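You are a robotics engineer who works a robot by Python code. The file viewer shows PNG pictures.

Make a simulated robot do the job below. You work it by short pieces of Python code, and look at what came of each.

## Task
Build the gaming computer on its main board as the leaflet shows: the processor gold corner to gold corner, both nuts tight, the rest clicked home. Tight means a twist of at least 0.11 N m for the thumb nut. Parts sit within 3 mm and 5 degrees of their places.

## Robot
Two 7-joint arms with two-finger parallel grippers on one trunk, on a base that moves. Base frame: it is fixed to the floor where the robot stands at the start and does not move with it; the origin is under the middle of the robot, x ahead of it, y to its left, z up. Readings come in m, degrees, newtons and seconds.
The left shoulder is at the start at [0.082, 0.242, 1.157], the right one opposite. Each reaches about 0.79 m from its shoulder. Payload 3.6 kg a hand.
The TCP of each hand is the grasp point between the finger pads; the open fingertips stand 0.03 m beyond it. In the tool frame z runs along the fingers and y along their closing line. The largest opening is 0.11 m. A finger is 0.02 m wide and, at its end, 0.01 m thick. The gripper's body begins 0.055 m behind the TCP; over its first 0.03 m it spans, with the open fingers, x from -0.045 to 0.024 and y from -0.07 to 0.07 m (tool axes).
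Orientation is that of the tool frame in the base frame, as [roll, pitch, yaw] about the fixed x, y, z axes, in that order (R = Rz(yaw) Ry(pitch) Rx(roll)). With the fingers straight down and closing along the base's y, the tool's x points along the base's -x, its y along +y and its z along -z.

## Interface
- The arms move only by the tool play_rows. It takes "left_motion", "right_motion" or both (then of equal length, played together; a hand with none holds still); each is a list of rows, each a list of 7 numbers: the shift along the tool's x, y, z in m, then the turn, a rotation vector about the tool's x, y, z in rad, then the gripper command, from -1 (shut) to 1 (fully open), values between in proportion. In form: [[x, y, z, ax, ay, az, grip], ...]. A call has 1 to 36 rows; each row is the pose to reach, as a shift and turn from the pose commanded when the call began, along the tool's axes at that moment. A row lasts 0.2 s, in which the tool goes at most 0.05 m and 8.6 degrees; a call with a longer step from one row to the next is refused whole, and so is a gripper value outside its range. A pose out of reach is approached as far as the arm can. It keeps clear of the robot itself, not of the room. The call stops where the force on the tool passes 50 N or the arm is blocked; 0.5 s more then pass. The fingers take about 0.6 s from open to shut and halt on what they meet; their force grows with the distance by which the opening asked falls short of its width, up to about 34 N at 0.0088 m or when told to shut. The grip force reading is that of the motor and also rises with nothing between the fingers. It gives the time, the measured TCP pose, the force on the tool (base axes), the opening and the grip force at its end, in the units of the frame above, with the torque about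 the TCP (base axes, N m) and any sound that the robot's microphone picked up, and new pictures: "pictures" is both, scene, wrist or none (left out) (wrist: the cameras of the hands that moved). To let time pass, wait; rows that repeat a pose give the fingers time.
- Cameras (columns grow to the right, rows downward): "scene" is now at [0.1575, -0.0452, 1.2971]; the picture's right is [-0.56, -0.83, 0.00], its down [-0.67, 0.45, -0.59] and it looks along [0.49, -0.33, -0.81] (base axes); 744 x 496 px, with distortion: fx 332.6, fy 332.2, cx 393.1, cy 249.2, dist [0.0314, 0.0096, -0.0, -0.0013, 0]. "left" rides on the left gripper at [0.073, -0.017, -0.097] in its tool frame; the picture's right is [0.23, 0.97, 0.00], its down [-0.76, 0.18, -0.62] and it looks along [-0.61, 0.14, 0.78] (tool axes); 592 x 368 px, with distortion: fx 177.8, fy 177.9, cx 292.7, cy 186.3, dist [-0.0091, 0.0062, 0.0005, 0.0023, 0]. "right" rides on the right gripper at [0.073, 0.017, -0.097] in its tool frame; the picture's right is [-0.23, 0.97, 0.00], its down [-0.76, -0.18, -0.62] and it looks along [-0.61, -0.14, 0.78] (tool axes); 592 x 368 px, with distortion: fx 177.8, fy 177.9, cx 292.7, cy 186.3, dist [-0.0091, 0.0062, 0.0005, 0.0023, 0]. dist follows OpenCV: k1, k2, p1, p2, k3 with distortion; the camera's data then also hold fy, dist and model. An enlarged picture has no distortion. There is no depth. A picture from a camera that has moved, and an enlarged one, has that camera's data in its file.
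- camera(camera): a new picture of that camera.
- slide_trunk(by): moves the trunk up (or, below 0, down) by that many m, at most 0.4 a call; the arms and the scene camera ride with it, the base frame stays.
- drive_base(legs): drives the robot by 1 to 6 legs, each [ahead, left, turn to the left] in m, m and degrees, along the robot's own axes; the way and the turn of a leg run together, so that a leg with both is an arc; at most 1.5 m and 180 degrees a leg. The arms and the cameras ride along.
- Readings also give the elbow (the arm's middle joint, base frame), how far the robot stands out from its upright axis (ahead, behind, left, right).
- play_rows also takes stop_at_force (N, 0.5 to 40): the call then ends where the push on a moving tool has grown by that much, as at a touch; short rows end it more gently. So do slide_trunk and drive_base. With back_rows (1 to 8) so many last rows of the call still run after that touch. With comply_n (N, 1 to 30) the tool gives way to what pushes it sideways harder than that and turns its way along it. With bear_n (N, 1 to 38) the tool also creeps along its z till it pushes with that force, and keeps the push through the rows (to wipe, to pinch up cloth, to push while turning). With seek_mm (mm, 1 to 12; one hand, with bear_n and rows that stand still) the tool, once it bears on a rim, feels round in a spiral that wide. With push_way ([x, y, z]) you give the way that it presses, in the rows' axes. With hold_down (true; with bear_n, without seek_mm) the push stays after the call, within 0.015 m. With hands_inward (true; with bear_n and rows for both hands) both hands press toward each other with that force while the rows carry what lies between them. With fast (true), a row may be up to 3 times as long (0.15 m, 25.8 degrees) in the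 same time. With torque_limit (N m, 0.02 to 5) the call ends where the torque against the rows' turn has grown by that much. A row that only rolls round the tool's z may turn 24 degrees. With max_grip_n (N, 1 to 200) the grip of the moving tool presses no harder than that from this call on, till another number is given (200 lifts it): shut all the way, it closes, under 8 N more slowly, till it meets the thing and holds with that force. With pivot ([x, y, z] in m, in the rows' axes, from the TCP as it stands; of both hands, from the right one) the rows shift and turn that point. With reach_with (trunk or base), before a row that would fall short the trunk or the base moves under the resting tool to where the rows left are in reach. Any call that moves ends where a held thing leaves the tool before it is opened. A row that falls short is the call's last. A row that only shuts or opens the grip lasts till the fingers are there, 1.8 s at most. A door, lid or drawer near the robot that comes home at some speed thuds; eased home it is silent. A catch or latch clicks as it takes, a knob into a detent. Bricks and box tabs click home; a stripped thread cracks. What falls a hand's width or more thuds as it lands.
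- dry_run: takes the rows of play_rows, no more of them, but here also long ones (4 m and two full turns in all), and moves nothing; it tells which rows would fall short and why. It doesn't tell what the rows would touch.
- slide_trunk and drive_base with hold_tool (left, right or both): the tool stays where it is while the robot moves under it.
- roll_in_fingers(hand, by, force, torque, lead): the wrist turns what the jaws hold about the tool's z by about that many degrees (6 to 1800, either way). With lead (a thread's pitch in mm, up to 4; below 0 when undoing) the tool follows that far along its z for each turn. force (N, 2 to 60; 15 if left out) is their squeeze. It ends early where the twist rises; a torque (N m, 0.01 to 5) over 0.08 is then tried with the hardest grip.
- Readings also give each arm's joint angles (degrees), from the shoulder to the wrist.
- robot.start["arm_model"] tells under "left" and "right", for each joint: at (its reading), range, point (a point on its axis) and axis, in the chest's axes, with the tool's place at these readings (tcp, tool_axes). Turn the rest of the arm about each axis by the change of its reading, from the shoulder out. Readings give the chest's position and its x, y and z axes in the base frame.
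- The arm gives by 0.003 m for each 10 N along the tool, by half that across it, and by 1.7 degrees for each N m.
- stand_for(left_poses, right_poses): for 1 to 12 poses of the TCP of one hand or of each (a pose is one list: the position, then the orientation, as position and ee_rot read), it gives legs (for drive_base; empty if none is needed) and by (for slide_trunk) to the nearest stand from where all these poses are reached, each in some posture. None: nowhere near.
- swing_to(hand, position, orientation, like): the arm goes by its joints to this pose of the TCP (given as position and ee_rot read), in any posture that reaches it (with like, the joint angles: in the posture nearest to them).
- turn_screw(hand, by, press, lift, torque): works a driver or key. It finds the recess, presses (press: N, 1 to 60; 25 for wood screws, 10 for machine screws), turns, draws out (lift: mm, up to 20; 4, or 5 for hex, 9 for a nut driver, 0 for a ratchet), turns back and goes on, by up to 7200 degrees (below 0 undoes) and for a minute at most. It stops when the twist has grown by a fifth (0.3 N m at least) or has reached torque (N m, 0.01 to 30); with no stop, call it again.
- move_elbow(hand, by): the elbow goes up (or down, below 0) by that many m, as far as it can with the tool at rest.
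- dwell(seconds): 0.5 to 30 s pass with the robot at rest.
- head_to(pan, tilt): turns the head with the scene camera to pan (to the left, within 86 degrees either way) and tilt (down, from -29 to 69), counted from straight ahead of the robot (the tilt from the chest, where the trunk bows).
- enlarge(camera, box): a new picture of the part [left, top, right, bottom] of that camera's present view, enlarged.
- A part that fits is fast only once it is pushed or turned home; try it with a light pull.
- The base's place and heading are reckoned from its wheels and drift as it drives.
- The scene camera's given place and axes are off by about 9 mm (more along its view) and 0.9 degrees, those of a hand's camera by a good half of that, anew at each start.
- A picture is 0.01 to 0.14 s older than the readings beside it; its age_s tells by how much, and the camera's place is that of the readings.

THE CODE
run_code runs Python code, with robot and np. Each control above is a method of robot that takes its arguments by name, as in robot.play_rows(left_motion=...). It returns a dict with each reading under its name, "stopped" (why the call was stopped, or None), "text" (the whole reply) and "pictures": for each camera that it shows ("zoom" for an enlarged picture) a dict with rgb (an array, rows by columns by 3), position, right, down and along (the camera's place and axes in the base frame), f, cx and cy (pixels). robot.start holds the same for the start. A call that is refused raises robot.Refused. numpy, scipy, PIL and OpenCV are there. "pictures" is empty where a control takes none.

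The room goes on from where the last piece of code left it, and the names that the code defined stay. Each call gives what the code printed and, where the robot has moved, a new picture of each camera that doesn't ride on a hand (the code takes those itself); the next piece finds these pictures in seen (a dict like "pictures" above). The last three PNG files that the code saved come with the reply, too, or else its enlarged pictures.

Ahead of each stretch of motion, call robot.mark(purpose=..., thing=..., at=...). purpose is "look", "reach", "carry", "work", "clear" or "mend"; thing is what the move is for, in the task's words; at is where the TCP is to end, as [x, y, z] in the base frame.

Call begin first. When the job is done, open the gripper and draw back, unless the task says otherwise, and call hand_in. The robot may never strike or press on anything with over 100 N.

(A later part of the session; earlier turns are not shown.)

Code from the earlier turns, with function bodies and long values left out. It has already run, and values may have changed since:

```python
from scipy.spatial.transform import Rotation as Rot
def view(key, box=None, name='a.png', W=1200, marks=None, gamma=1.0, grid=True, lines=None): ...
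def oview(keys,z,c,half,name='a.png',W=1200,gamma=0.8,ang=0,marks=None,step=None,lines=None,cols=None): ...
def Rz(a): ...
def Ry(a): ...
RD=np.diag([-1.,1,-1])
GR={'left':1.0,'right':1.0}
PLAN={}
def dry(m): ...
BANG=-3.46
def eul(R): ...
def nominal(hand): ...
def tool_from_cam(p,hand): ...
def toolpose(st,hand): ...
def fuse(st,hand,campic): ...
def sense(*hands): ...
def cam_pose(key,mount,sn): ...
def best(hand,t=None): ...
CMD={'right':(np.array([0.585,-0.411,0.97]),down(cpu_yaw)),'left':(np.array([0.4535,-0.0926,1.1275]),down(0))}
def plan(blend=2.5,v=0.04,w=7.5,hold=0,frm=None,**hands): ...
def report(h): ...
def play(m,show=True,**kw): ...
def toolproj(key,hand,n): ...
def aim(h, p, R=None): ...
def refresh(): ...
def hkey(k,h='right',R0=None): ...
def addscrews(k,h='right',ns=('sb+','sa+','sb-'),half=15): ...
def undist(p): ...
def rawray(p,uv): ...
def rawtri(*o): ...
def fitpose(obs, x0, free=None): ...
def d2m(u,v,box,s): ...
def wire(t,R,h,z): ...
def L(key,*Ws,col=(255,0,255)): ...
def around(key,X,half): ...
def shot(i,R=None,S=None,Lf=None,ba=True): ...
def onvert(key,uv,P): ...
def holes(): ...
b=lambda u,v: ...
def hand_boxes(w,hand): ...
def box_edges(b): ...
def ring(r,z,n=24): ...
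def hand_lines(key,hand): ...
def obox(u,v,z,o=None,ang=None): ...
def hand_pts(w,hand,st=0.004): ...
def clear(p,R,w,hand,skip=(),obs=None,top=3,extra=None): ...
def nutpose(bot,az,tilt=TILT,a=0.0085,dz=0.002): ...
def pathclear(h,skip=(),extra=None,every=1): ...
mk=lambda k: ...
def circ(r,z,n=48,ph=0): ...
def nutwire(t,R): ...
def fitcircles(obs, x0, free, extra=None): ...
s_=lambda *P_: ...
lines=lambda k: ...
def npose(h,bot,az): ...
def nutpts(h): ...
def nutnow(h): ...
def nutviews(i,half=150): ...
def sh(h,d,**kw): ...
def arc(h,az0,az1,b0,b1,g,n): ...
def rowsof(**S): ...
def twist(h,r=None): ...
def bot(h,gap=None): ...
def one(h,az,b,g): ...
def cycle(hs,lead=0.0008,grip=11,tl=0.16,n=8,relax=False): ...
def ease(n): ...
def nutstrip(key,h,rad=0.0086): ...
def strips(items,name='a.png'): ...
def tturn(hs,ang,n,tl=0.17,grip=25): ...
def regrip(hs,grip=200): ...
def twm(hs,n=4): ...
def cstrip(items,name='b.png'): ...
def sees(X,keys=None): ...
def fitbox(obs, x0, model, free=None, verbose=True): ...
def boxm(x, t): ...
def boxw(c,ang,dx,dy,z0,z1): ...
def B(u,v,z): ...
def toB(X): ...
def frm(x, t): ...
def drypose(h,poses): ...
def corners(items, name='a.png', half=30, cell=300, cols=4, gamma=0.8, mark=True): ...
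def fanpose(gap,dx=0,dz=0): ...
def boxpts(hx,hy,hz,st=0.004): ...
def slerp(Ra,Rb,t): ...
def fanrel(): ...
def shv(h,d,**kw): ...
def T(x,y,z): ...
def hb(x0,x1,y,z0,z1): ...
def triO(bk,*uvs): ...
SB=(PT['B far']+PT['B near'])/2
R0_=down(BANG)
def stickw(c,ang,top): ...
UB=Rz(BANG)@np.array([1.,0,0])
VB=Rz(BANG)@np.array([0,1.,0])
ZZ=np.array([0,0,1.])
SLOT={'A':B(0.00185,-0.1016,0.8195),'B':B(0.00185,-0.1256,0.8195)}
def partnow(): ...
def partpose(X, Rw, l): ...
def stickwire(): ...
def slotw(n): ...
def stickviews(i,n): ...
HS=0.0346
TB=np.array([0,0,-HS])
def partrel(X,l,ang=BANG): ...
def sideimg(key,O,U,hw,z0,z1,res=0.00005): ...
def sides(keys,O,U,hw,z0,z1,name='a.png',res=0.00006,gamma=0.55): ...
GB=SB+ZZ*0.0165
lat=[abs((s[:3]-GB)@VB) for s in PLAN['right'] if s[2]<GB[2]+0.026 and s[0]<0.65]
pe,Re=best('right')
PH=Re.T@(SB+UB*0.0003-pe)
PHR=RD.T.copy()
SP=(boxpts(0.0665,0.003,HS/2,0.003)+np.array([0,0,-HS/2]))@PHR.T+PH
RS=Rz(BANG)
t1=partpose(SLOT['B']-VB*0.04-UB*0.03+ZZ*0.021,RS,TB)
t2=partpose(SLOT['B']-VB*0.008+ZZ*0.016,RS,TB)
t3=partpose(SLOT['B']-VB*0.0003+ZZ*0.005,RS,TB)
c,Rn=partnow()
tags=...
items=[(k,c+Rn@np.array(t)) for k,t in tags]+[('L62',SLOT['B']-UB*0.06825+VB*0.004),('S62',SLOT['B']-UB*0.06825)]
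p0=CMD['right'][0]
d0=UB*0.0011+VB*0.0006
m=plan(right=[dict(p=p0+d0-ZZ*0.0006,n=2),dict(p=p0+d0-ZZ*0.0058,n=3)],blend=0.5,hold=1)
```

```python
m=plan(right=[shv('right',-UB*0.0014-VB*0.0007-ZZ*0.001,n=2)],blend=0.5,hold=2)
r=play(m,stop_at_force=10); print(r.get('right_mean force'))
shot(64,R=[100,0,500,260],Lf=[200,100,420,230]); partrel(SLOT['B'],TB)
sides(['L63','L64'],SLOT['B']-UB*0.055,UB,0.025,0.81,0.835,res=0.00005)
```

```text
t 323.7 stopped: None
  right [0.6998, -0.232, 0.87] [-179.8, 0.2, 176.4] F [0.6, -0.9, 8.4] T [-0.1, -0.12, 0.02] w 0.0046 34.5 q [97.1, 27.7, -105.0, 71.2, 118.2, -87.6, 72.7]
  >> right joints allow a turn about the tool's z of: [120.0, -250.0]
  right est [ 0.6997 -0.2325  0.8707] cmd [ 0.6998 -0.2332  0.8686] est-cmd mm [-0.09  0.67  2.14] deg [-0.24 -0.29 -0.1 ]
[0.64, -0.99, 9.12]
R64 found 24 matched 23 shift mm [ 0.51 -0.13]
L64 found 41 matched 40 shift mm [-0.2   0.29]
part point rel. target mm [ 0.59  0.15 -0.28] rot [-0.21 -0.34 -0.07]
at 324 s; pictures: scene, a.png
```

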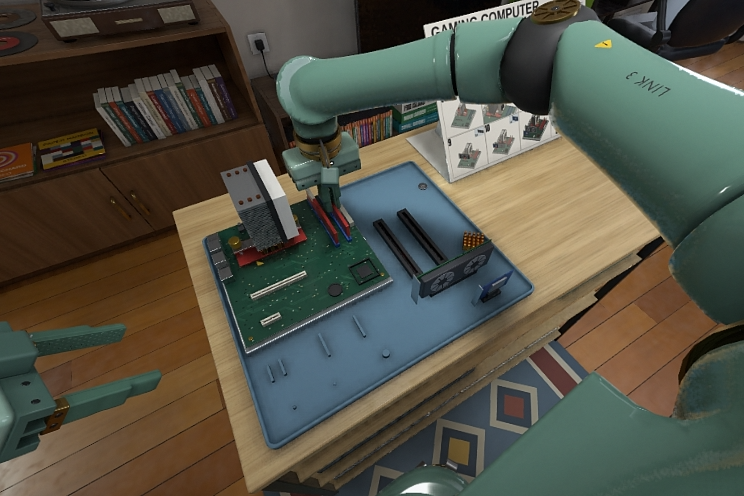

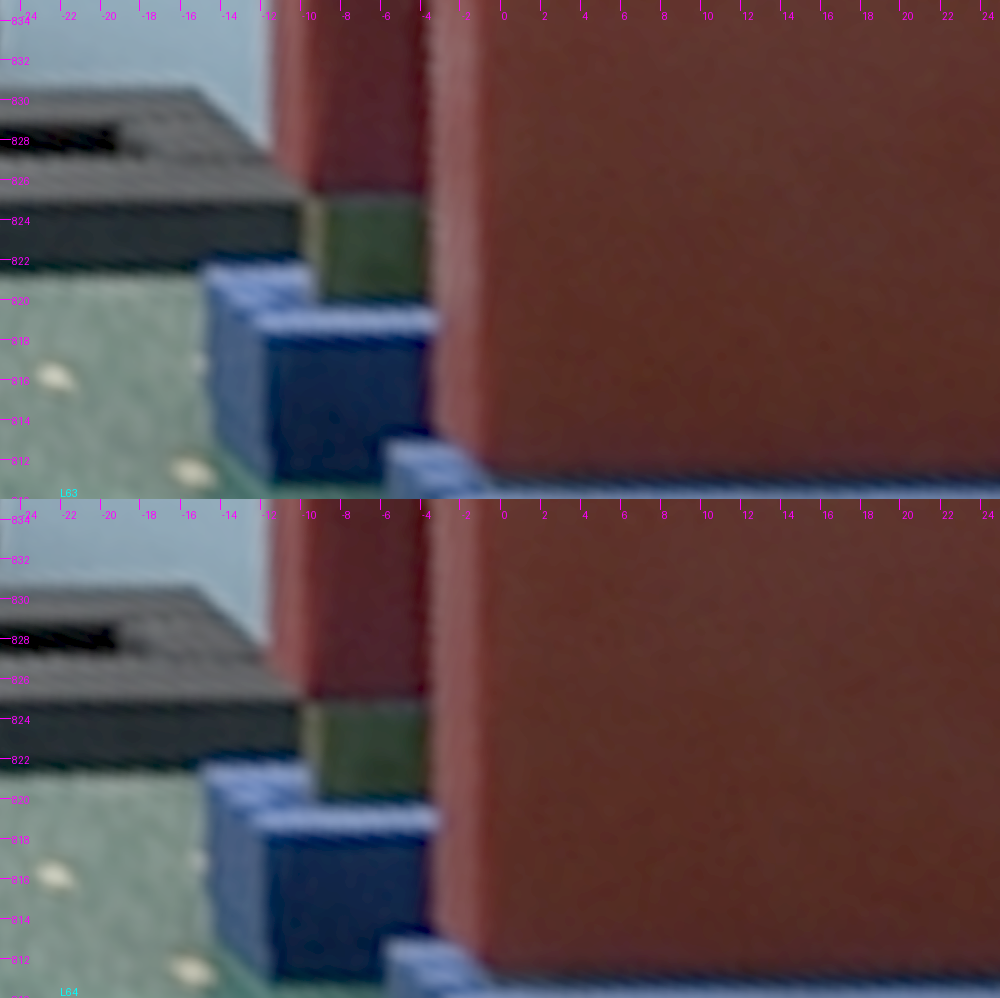

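```python
m=plan(right=[shv('right',-UB*0.0006+ZZ*0.0042,n=2)],blend=0.5,hold=2)
r=play(m); print(r.get('right_mean force'))
shot(65,R=[100,0,500,260],Lf=[200,100,420,230]); partrel(SLOT['B'],TB)
sides(['L64','L65'],SLOT['B']-UB*0.055,UB,0.025,0.81,0.835,res=0.00005)
```

```text
t 324.8 stopped: None
  right [0.6998, -0.2321, 0.87] [-179.9, 0.3, 176.4] F [1.8, -0.5, 1.8] T [-0.01, -0.21, -0.01] w 0.0046 33.5 q [97.1, 27.8, -105.0, 71.5, 118.1, -87.6, 72.9]
  >> right joints allow a turn about the tool's z of: [120.0, -250.0]
  right est [ 0.6997 -0.2326  0.8707] cmd [ 0.6992 -0.2332  0.8728] est-cmd mm [ 0.51  0.59 -2.07] deg [-0.17 -0.33 -0.09]
[1.87, -0.11, 1.24]
R65 found 24 matched 23 shift mm [ 0.42 -0.15]
L65 found 38 matched 37 shift mm [0.27 0.02]
part point rel. target mm [ 0.55  0.15 -0.3 ] rot [-0.14 -0.35 -0.06]
at 325 s; pictures: scene, a.png
```

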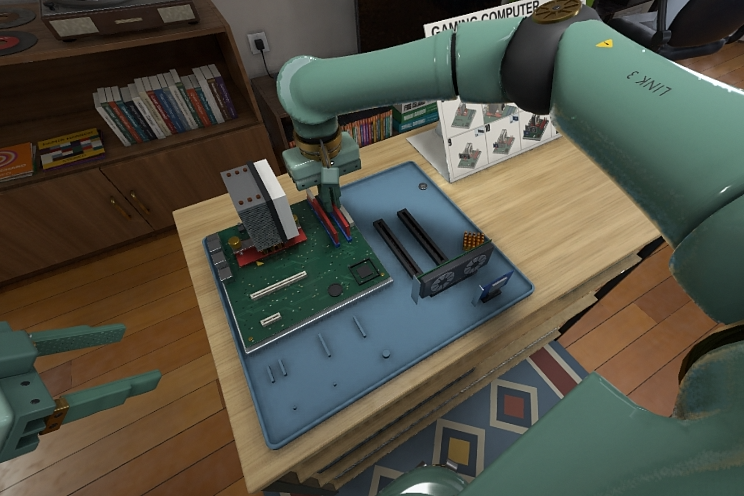

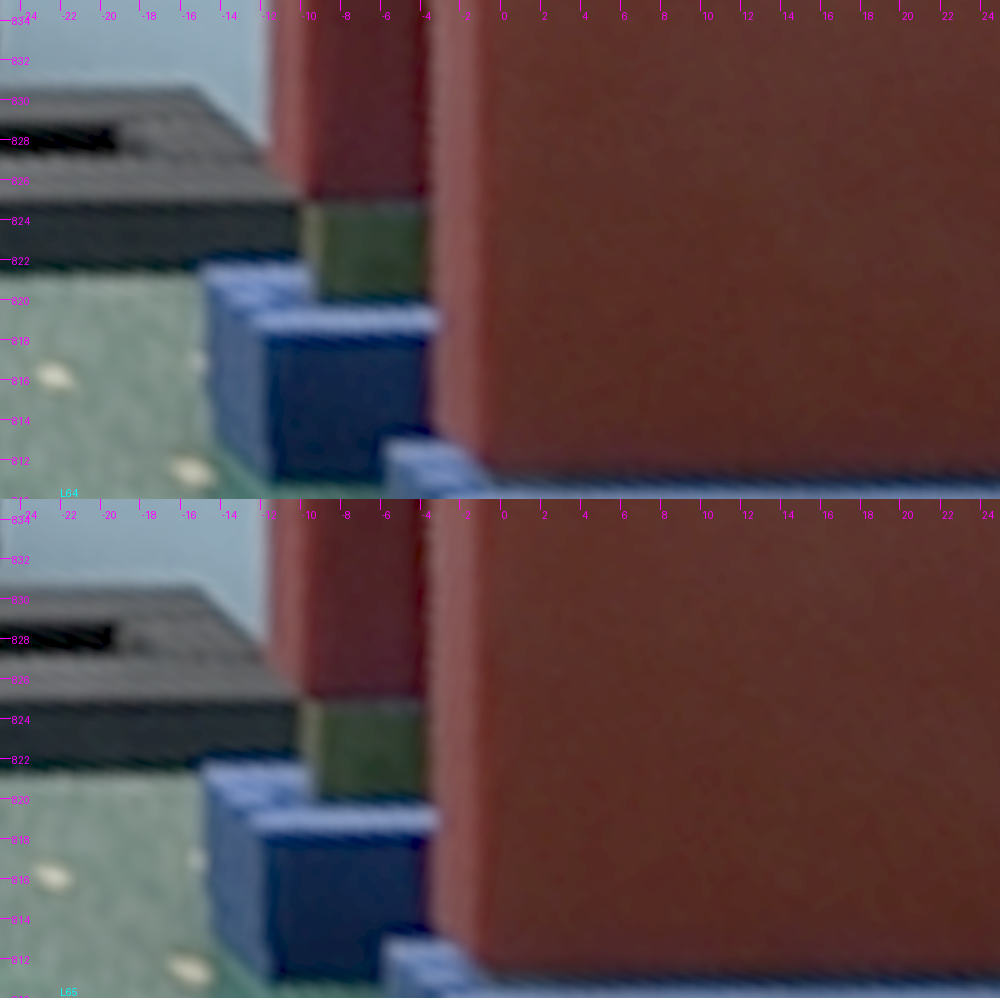

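```python
m=plan(right=[shv('right',ZZ*0.0028,R=Ry(0.2)@CMD['right'][1],n=2)],blend=0.5,hold=2)
r=play(m); print(r.get('right_mean force'))
shot(66,R=[100,0,500,260],S=[250,150,380,270],Lf=[200,100,420,230]); partrel(SLOT['B'],TB)
sides(['L65','L66'],SLOT['B']-UB*0.055,UB,0.025,0.81,0.835,res=0.00005)
sides(['L59','L60'],SLOT['A']-UB*0.055,UB,0.025,0.81,0.835,res=0.00005,name='b.png')
```

```text
t 325.9 stopped: None
  right [0.6991, -0.2319, 0.873] [-179.9, -0.1, 176.4] F [0.5, 0.3, -0.9] T [0.0, -0.03, 0.02] w 0.0046 34.2 q [97.5, 27.8, -105.0, 71.8, 118.8, -88.3, 73.3]
  >> right joints allow a turn about the tool's z of: [120.0, -250.0]
  right est [ 0.6983 -0.232   0.873 ] cmd [ 0.6992 -0.2332  0.8756] est-cmd mm [-0.84  1.15 -2.57] deg [-0.21 -0.13 -0.1 ]
[-0.11, -1.09, -0.66]
R66 found 25 matched 24 shift mm [ 0.02 -0.47]
S66 found 33 matched 32 shift mm [0.32 0.01]
L66 found 40 matched 39 shift mm [0.18 0.1 ]
part point rel. target mm [-1.59  0.21  2.14] rot [-0.22  0.04 -0.06]
at 326 s; pictures: scene, a.png, b.png
```

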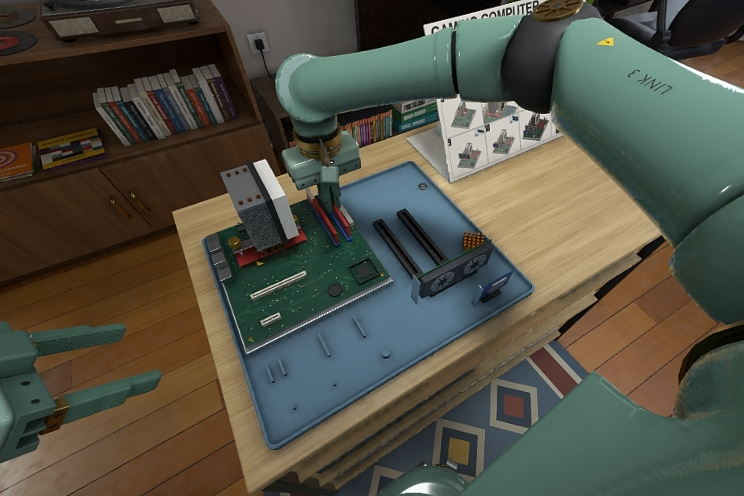

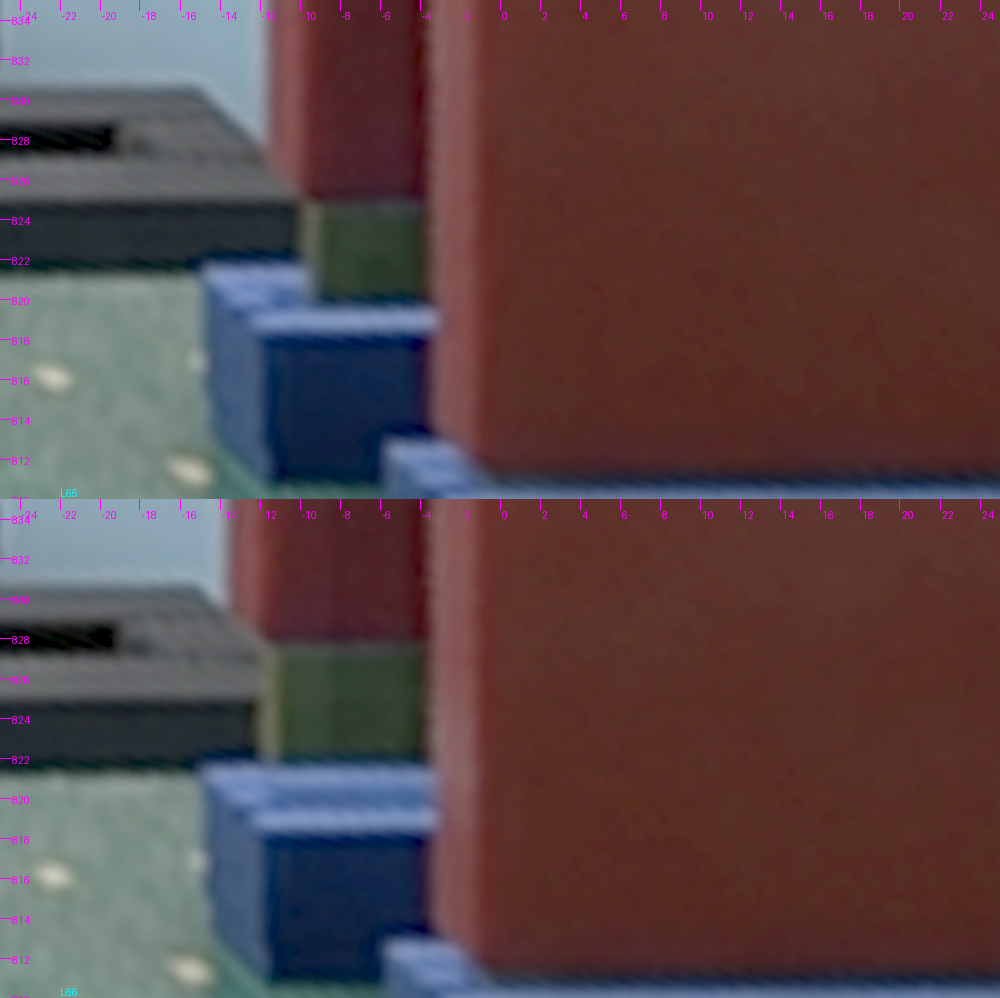

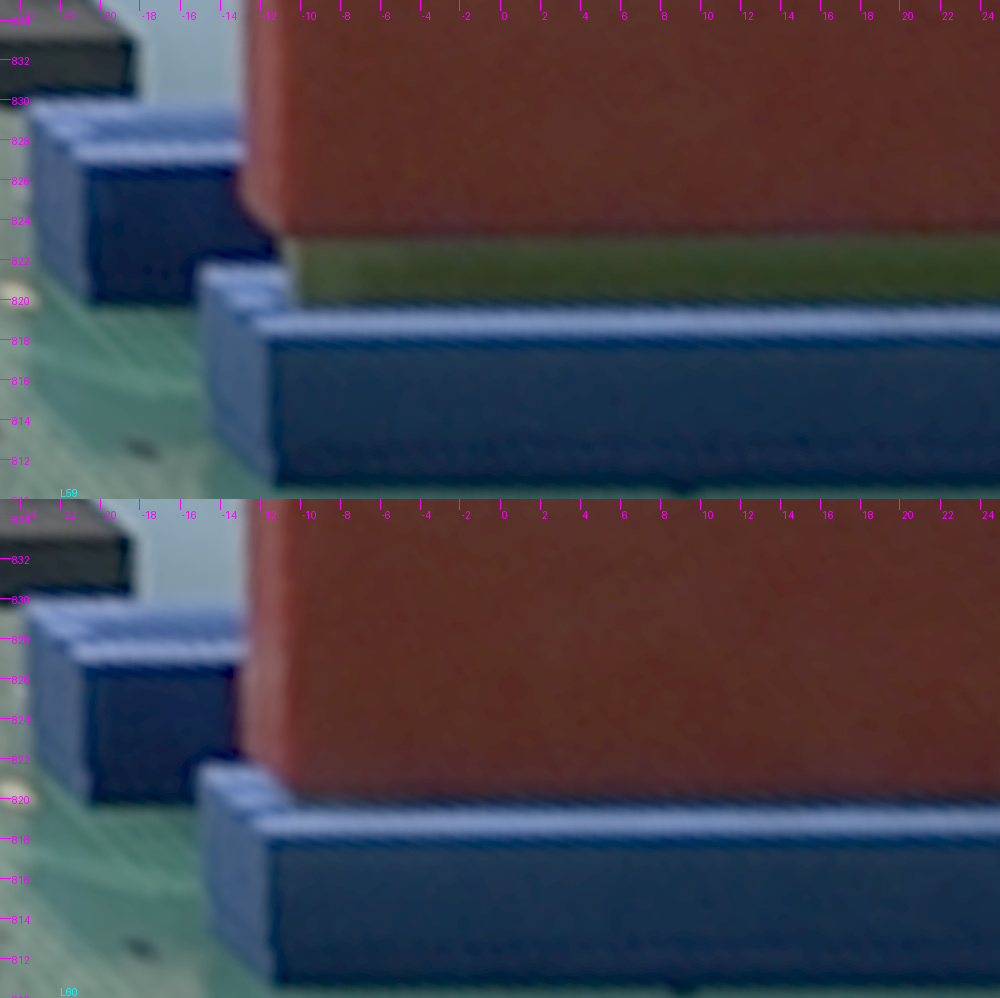

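```python
m=plan(right=[shv('right',-ZZ*0.0055+UB*0.0002,n=5)],blend=0.5,hold=2)
r=play(m,stop_at_force=10); print(r.get('right_mean force'))
shot(67,R=[100,0,500,260],Lf=[200,100,420,230]); partrel(SLOT['B'],TB)
sides(['L66','L67'],SLOT['B']-UB*0.055,UB,0.025,0.81,0.835,res=0.00005)
```

```text
t 327.7 stopped: None
  right [0.6988, -0.232, 0.8702] [180.0, 0.0, 176.4] F [-0.3, 0.3, 4.5] T [0.01, 0.04, 0.02] w 0.0046 33.7 q [97.1, 27.8, -104.8, 71.4, 118.6, -88.0, 72.8]
  >> right joints allow a turn about the tool's z of: [120.0, -250.0]
  right est [ 0.6989 -0.2328  0.8704] cmd [ 0.6994 -0.2332  0.8701] est-cmd mm [-0.49  0.41  0.31] deg [-0.01 -0.19 -0.11]
[-0.27, 0.47, 5.22]
R67 found 26 matched 25 shift mm [0.3  0.23]
L67 found 41 matched 40 shift mm [ 0.3  -0.05]
part point rel. target mm [-0.99  0.15  0.26] rot [-0.01 -0.   -0.06]
at 328 s; pictures: scene, a.png
```

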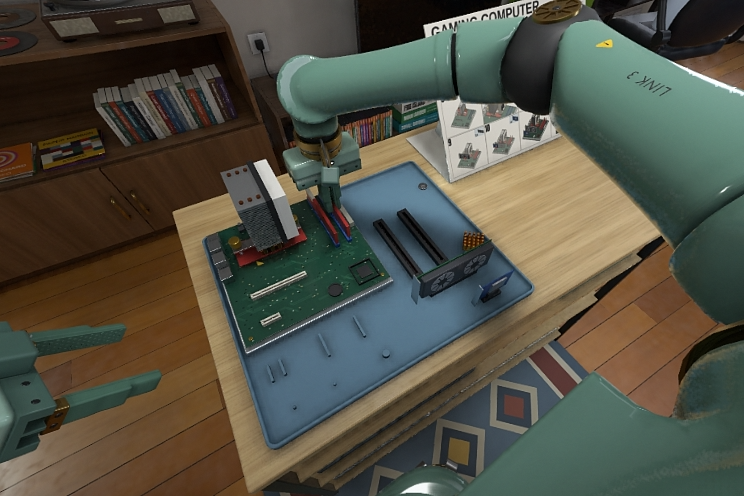

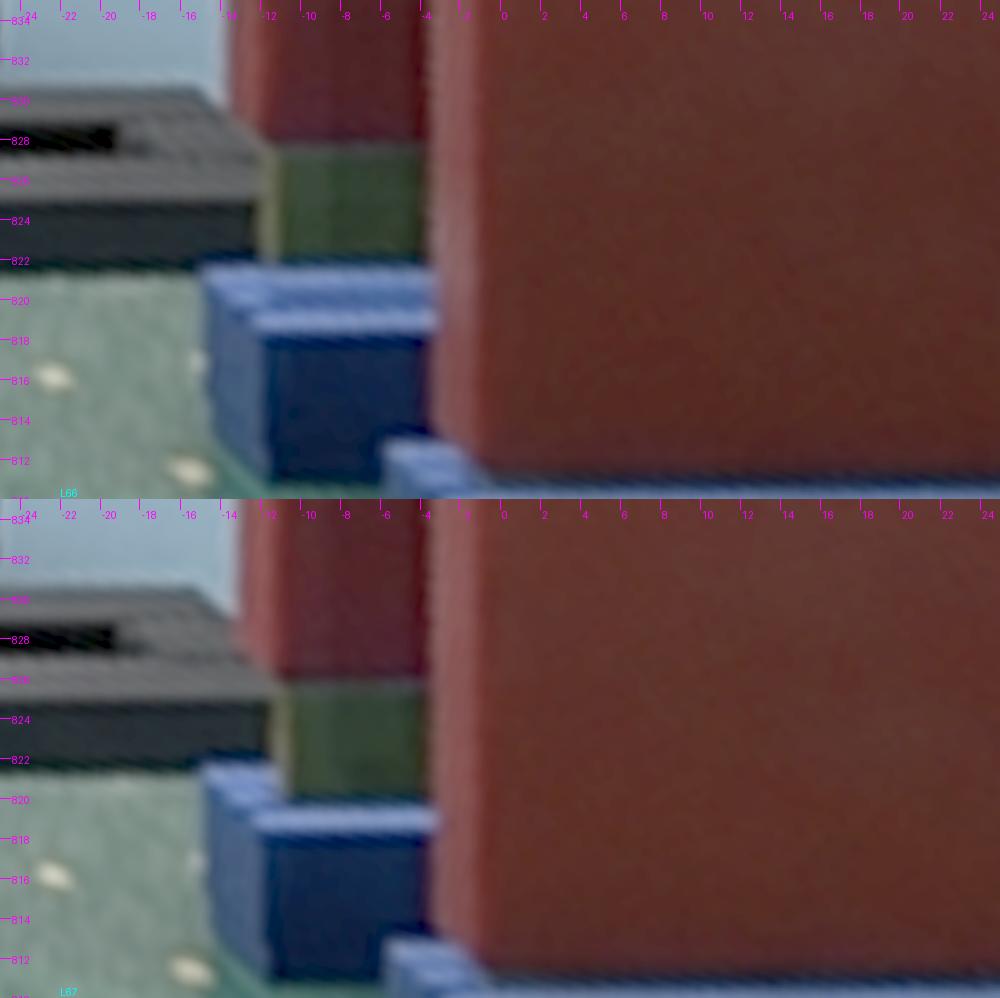

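```python
m=plan(right=[shv('right',-ZZ*0.0072+UB*0.0005,n=4)],blend=0.5,hold=0)
r=play(m,stop_at_force=18)
shot(68,R=[100,0,500,260]); partrel(SLOT['B'],TB)
c,Rn=partnow(); dep=(c+Rn@TB-SLOT['B'])[2]
if dep<-0.0013 and not r['stopped']:
    m=plan(right=[shv('right',-ZZ*0.006,n=4)],blend=0.5,hold=2)
    r=play(m,stop_at_force=20); print(r.get('right_mean force'))
shot(69,R=[100,0,500,260],S=[250,150,380,270],Lf=[200,100,420,230]); partrel(SLOT['B'],TB)
sides(['L67','L69'],SLOT['B']-UB*0.055,UB,0.025,0.81,0.835,res=0.00005)
```

```text
t 328.9 stopped: None
  right [0.6991, -0.233, 0.8692] [180.0, -0.3, 176.3] F [2.7, -0.3, 18.0] T [0.01, 0.31, 0.05] w 0.0046 34.0 q [96.8, 27.5, -104.6, 70.6, 118.8, -88.2, 72.4]
  >> right joints allow a turn about the tool's z of: [120.0, -250.0]
  right est [ 0.6991 -0.2331  0.8696] cmd [ 0.6999 -0.2332  0.8629] est-cmd mm [-0.73  0.15  6.69] deg [ 0.01  0.06 -0.18]
R68 found 26 matched 25 shift mm [0.58 0.46]
part point rel. target mm [-0.67  0.13 -0.58] rot [-0.    0.22 -0.13]
R69 found 26 matched 25 shift mm [0. 0.]
S69 found 35 matched 34 shift mm [0.27 0.02]
L69 found 40 matched 39 shift mm [-0.03 -1.83]
part point rel. target mm [-0.67  0.13 -0.59] rot [-0.    0.21 -0.12]
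at 329 s; pictures: scene, a.png
```

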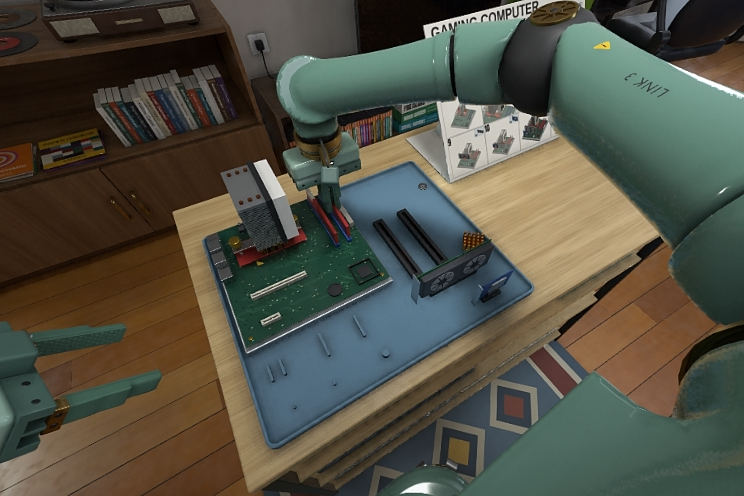

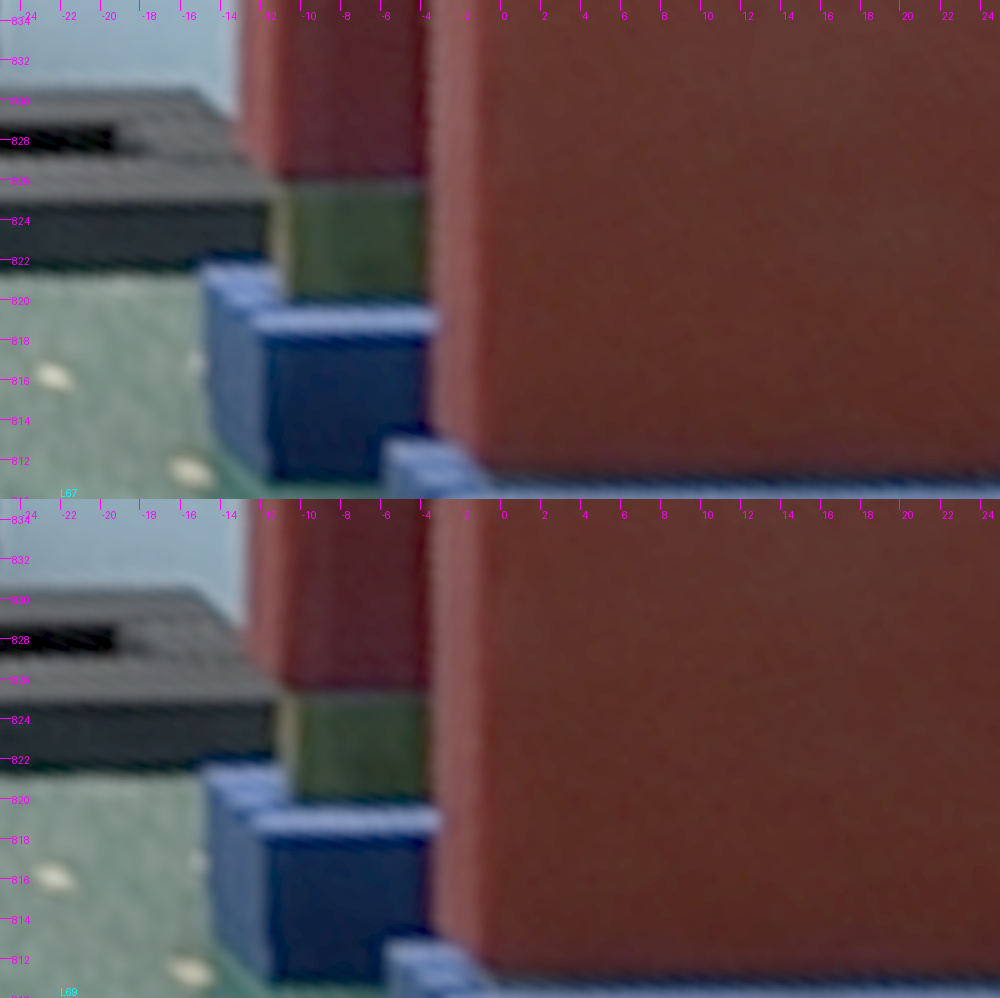

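```python
m=plan(right=[shv('right',UB*0.0018-ZZ*0.001,n=3)],blend=0.5,hold=2)
r=play(m,stop_at_force=12); print(r.get('right_mean force'))
shot(70,R=[100,0,500,260],Lf=[200,100,420,230]); partrel(SLOT['B'],TB)
sides(['L69','L70'],SLOT['B']-UB*0.055,UB,0.025,0.81,0.835,res=0.00005)
```

```text
t 330.3 stopped: None
  right [0.7002, -0.2331, 0.8679] [-179.9, 0.0, 176.5] F [-5.1, -2.2, 15.6] T [-0.05, 0.1, 0.03] w 0.0046 33.8 q [96.5, 27.3, -104.7, 70.3, 118.4, -87.8, 72.2]
  >> right joints allow a turn about the tool's z of: [120.0, -250.0]
  right est [ 0.7003 -0.2329  0.8675] cmd [ 0.7017 -0.2333  0.8619] est-cmd mm [-1.43  0.39  5.63] deg [-0.07 -0.2  -0.09]
[-4.89, -1.21, 16.5]
R70 found 25 matched 24 shift mm [-0.2   0.37]
L70 found 40 matched 39 shift mm [0.61 0.17]
part point rel. target mm [-0.12  0.14 -2.74] rot [-0.08 -0.02 -0.1 ]
at 330 s; pictures: scene, a.png
```

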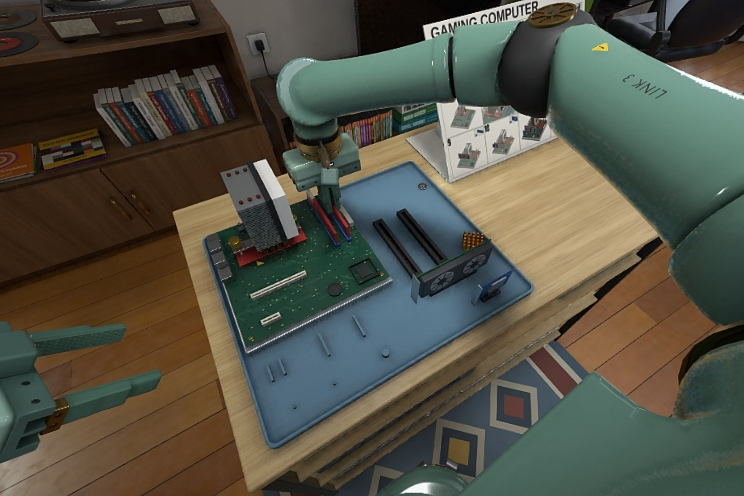

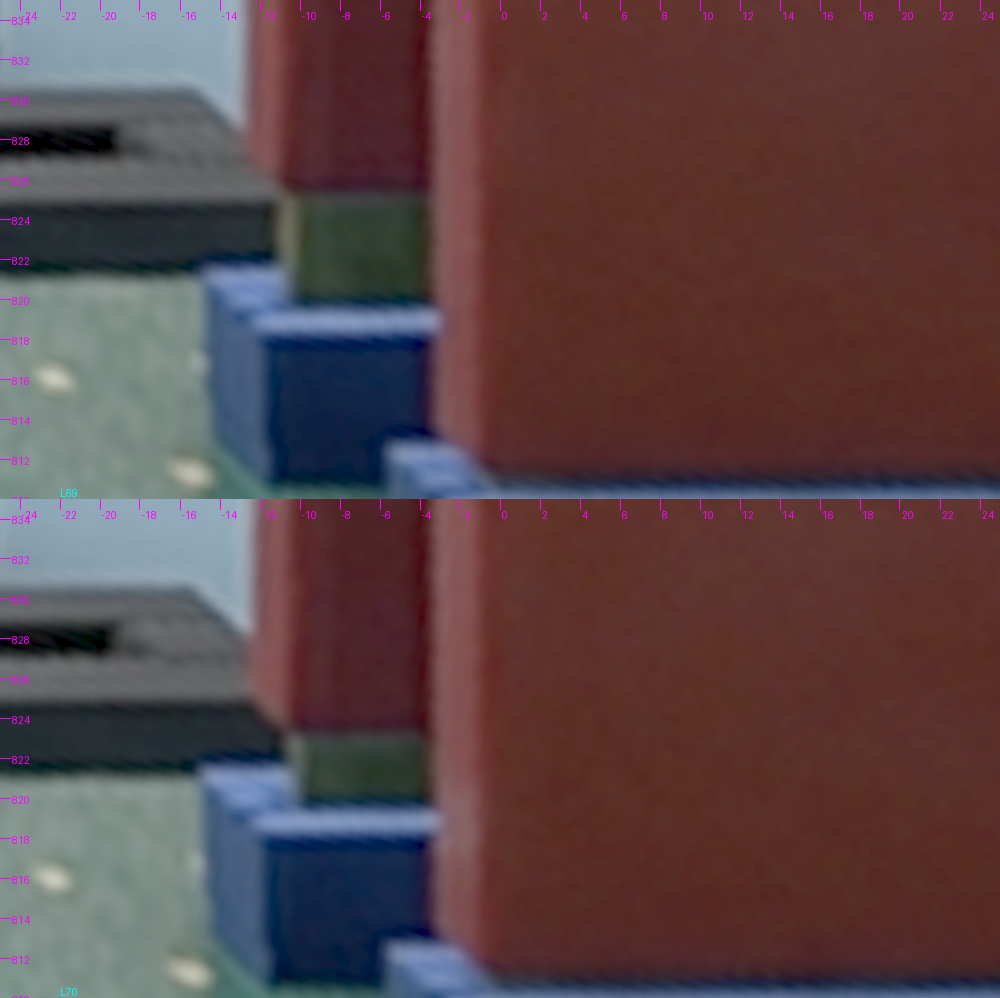

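```python
m=plan(right=[shv('right',-UB*0.0016-ZZ*0.0052,n=4)],blend=0.5,hold=2)
r=play(m,stop_at_force=18); print(r.get('right_mean force'))
shot(71,R=[100,0,500,260],S=[250,150,380,270],Lf=[200,100,420,230]); partrel(SLOT['B'],TB)
sides(['L70','L71'],SLOT['B']-UB*0.055,UB,0.025,0.81,0.835,res=0.00005)
oview(['R55','R56','R61','S53'],0.8085,[0.5215,-0.441],(0.03,0.03),'b.png',W=1200,cols=2,gamma=0.7)
oview(['R55','R56','R46','S46'],0.818,[0.56,-0.19],(0.03,0.055),'c.png',W=1500,cols=2,gamma=0.6)
```

```text
t 331.9 stopped: None
  right [0.7003, -0.2332, 0.8645] [179.9, 0.3, 176.4] F [-2.1, -1.3, 21.8] T [-0.04, 0.02, 0.04] w 0.0046 34.4 q [96.2, 27.4, -104.6, 70.4, 117.6, -87.2, 72.1]
  >> right joints allow a turn about the tool's z of: [120.0, -250.0]
  >> heard: snap
  right est [ 0.7    -0.2324  0.8644] cmd [ 0.7001 -0.2332  0.8567] est-cmd mm [-0.05  0.83  7.76] deg [-0.04 -0.54 -0.14]
[-2.96, -0.93, 21.75]
R71 found 25 matched 24 shift mm [ 0.36 -0.11]
S71 found 33 matched 32 shift mm [ 0.31 -0.08]
L71 found 39 matched 38 shift mm [0.59 0.19]
part point rel. target mm [ 0.35  0.16 -5.38] rot [-0.02 -0.37 -0.11]
b.png mm/px 0.1200 cell 500 500 centre [ 0.5215 -0.441 ]
c.png mm/px 0.1467 cell 750 409 centre [ 0.56 -0.19]
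at 332 s; pictures: scene, a.png, b.png, c.png
```

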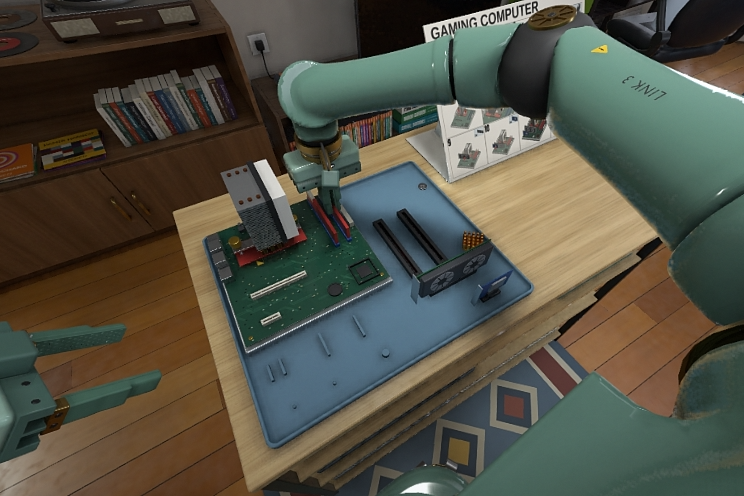

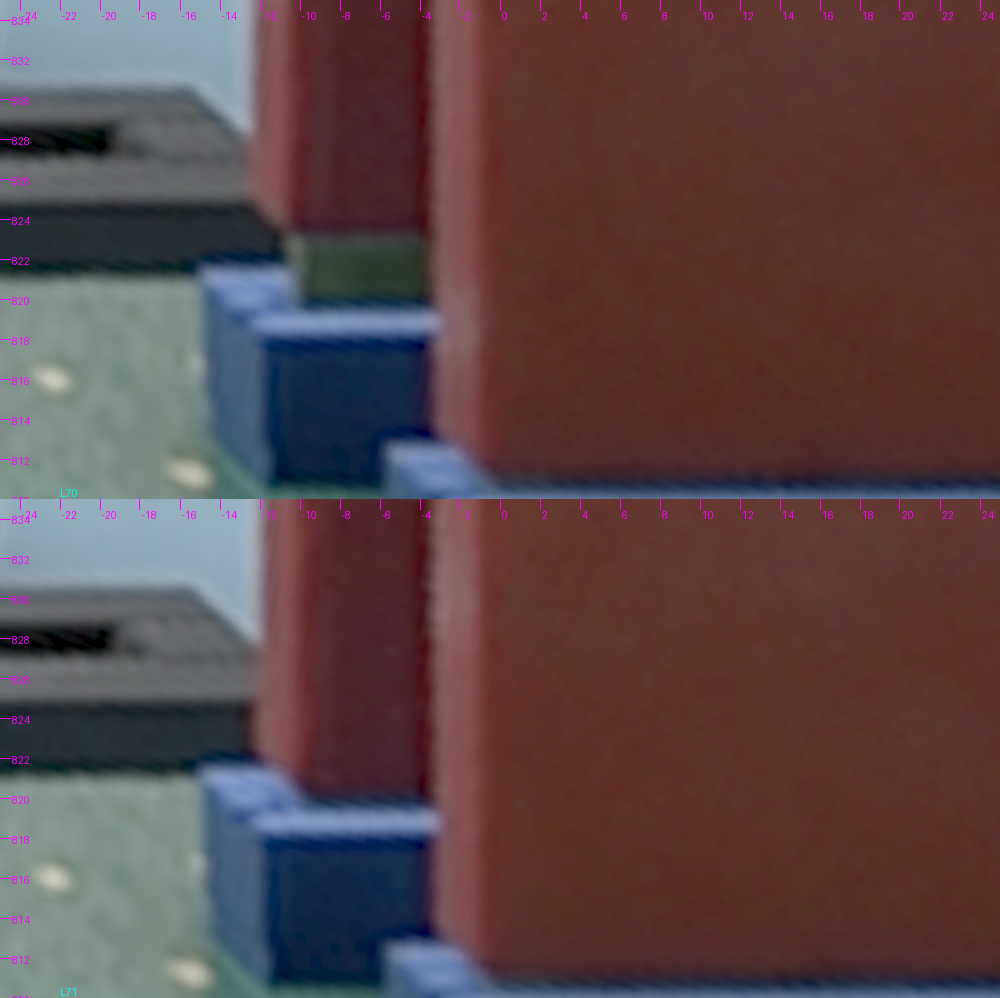

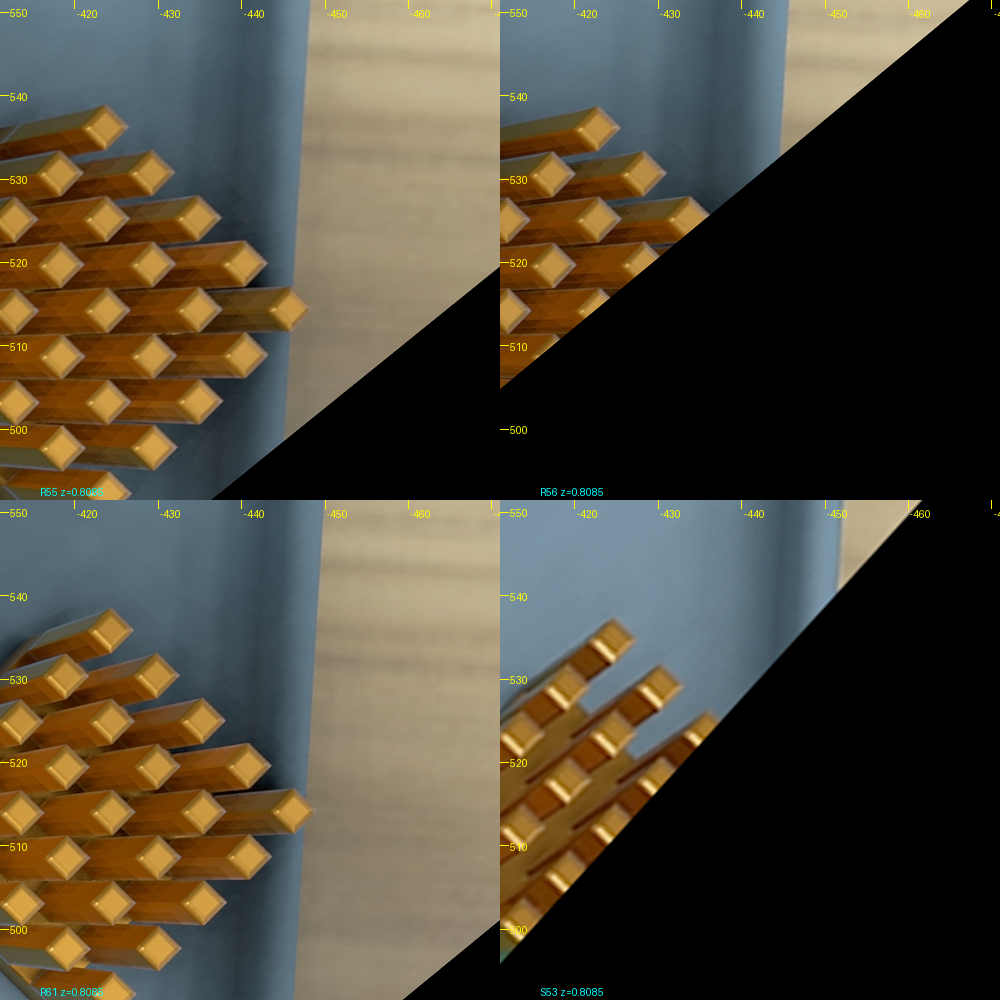

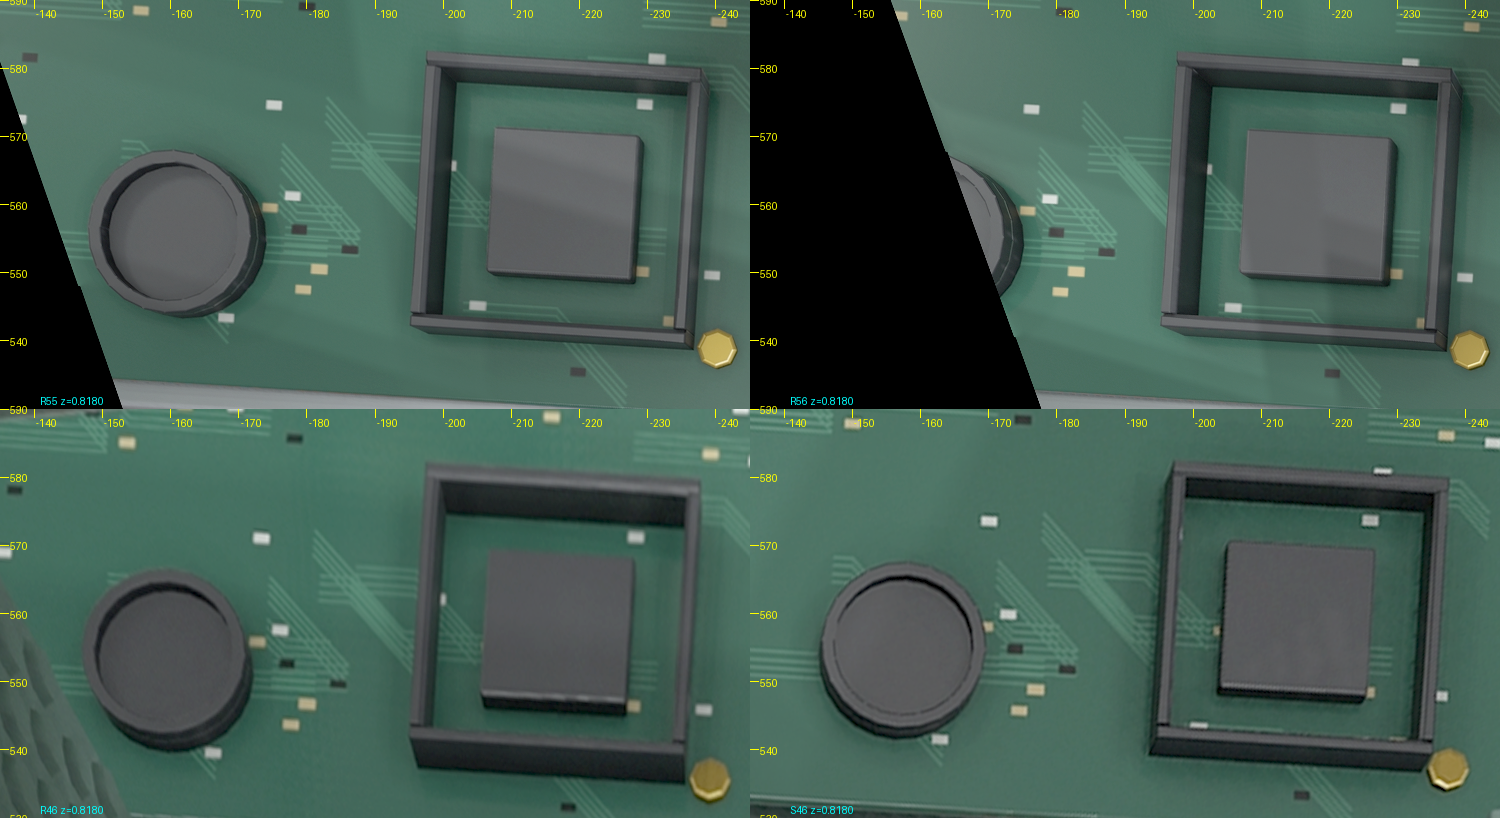

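```python
bk=oview(['R55','R61','S44','R1'],0.8075,[0.5143,-0.4238],(0.03,0.03),'a.png',W=1200,cols=2,gamma=0.7,ang=45,step=5)
bk2=oview(['R55','R56','R46','S46'],0.8183,[0.5606,-0.2163],(0.024,0.024),'b.png',W=1000,cols=2,gamma=0.55,ang=BANG,step=5)
view('R61',around('R61',[0.5143,-0.4238,0.80],250),'c.png',gamma=0.7,W=1000)
```

```text
a.png mm/px 0.1200 cell 500 500 centre [ 0.5143 -0.4238]
b.png mm/px 0.0960 cell 500 500 centre [ 0.5606 -0.2163]
c.png box [207, 379, 707, 879] scale 2.0000
at 332 s; pictures: a.png, b.png, c.png
```

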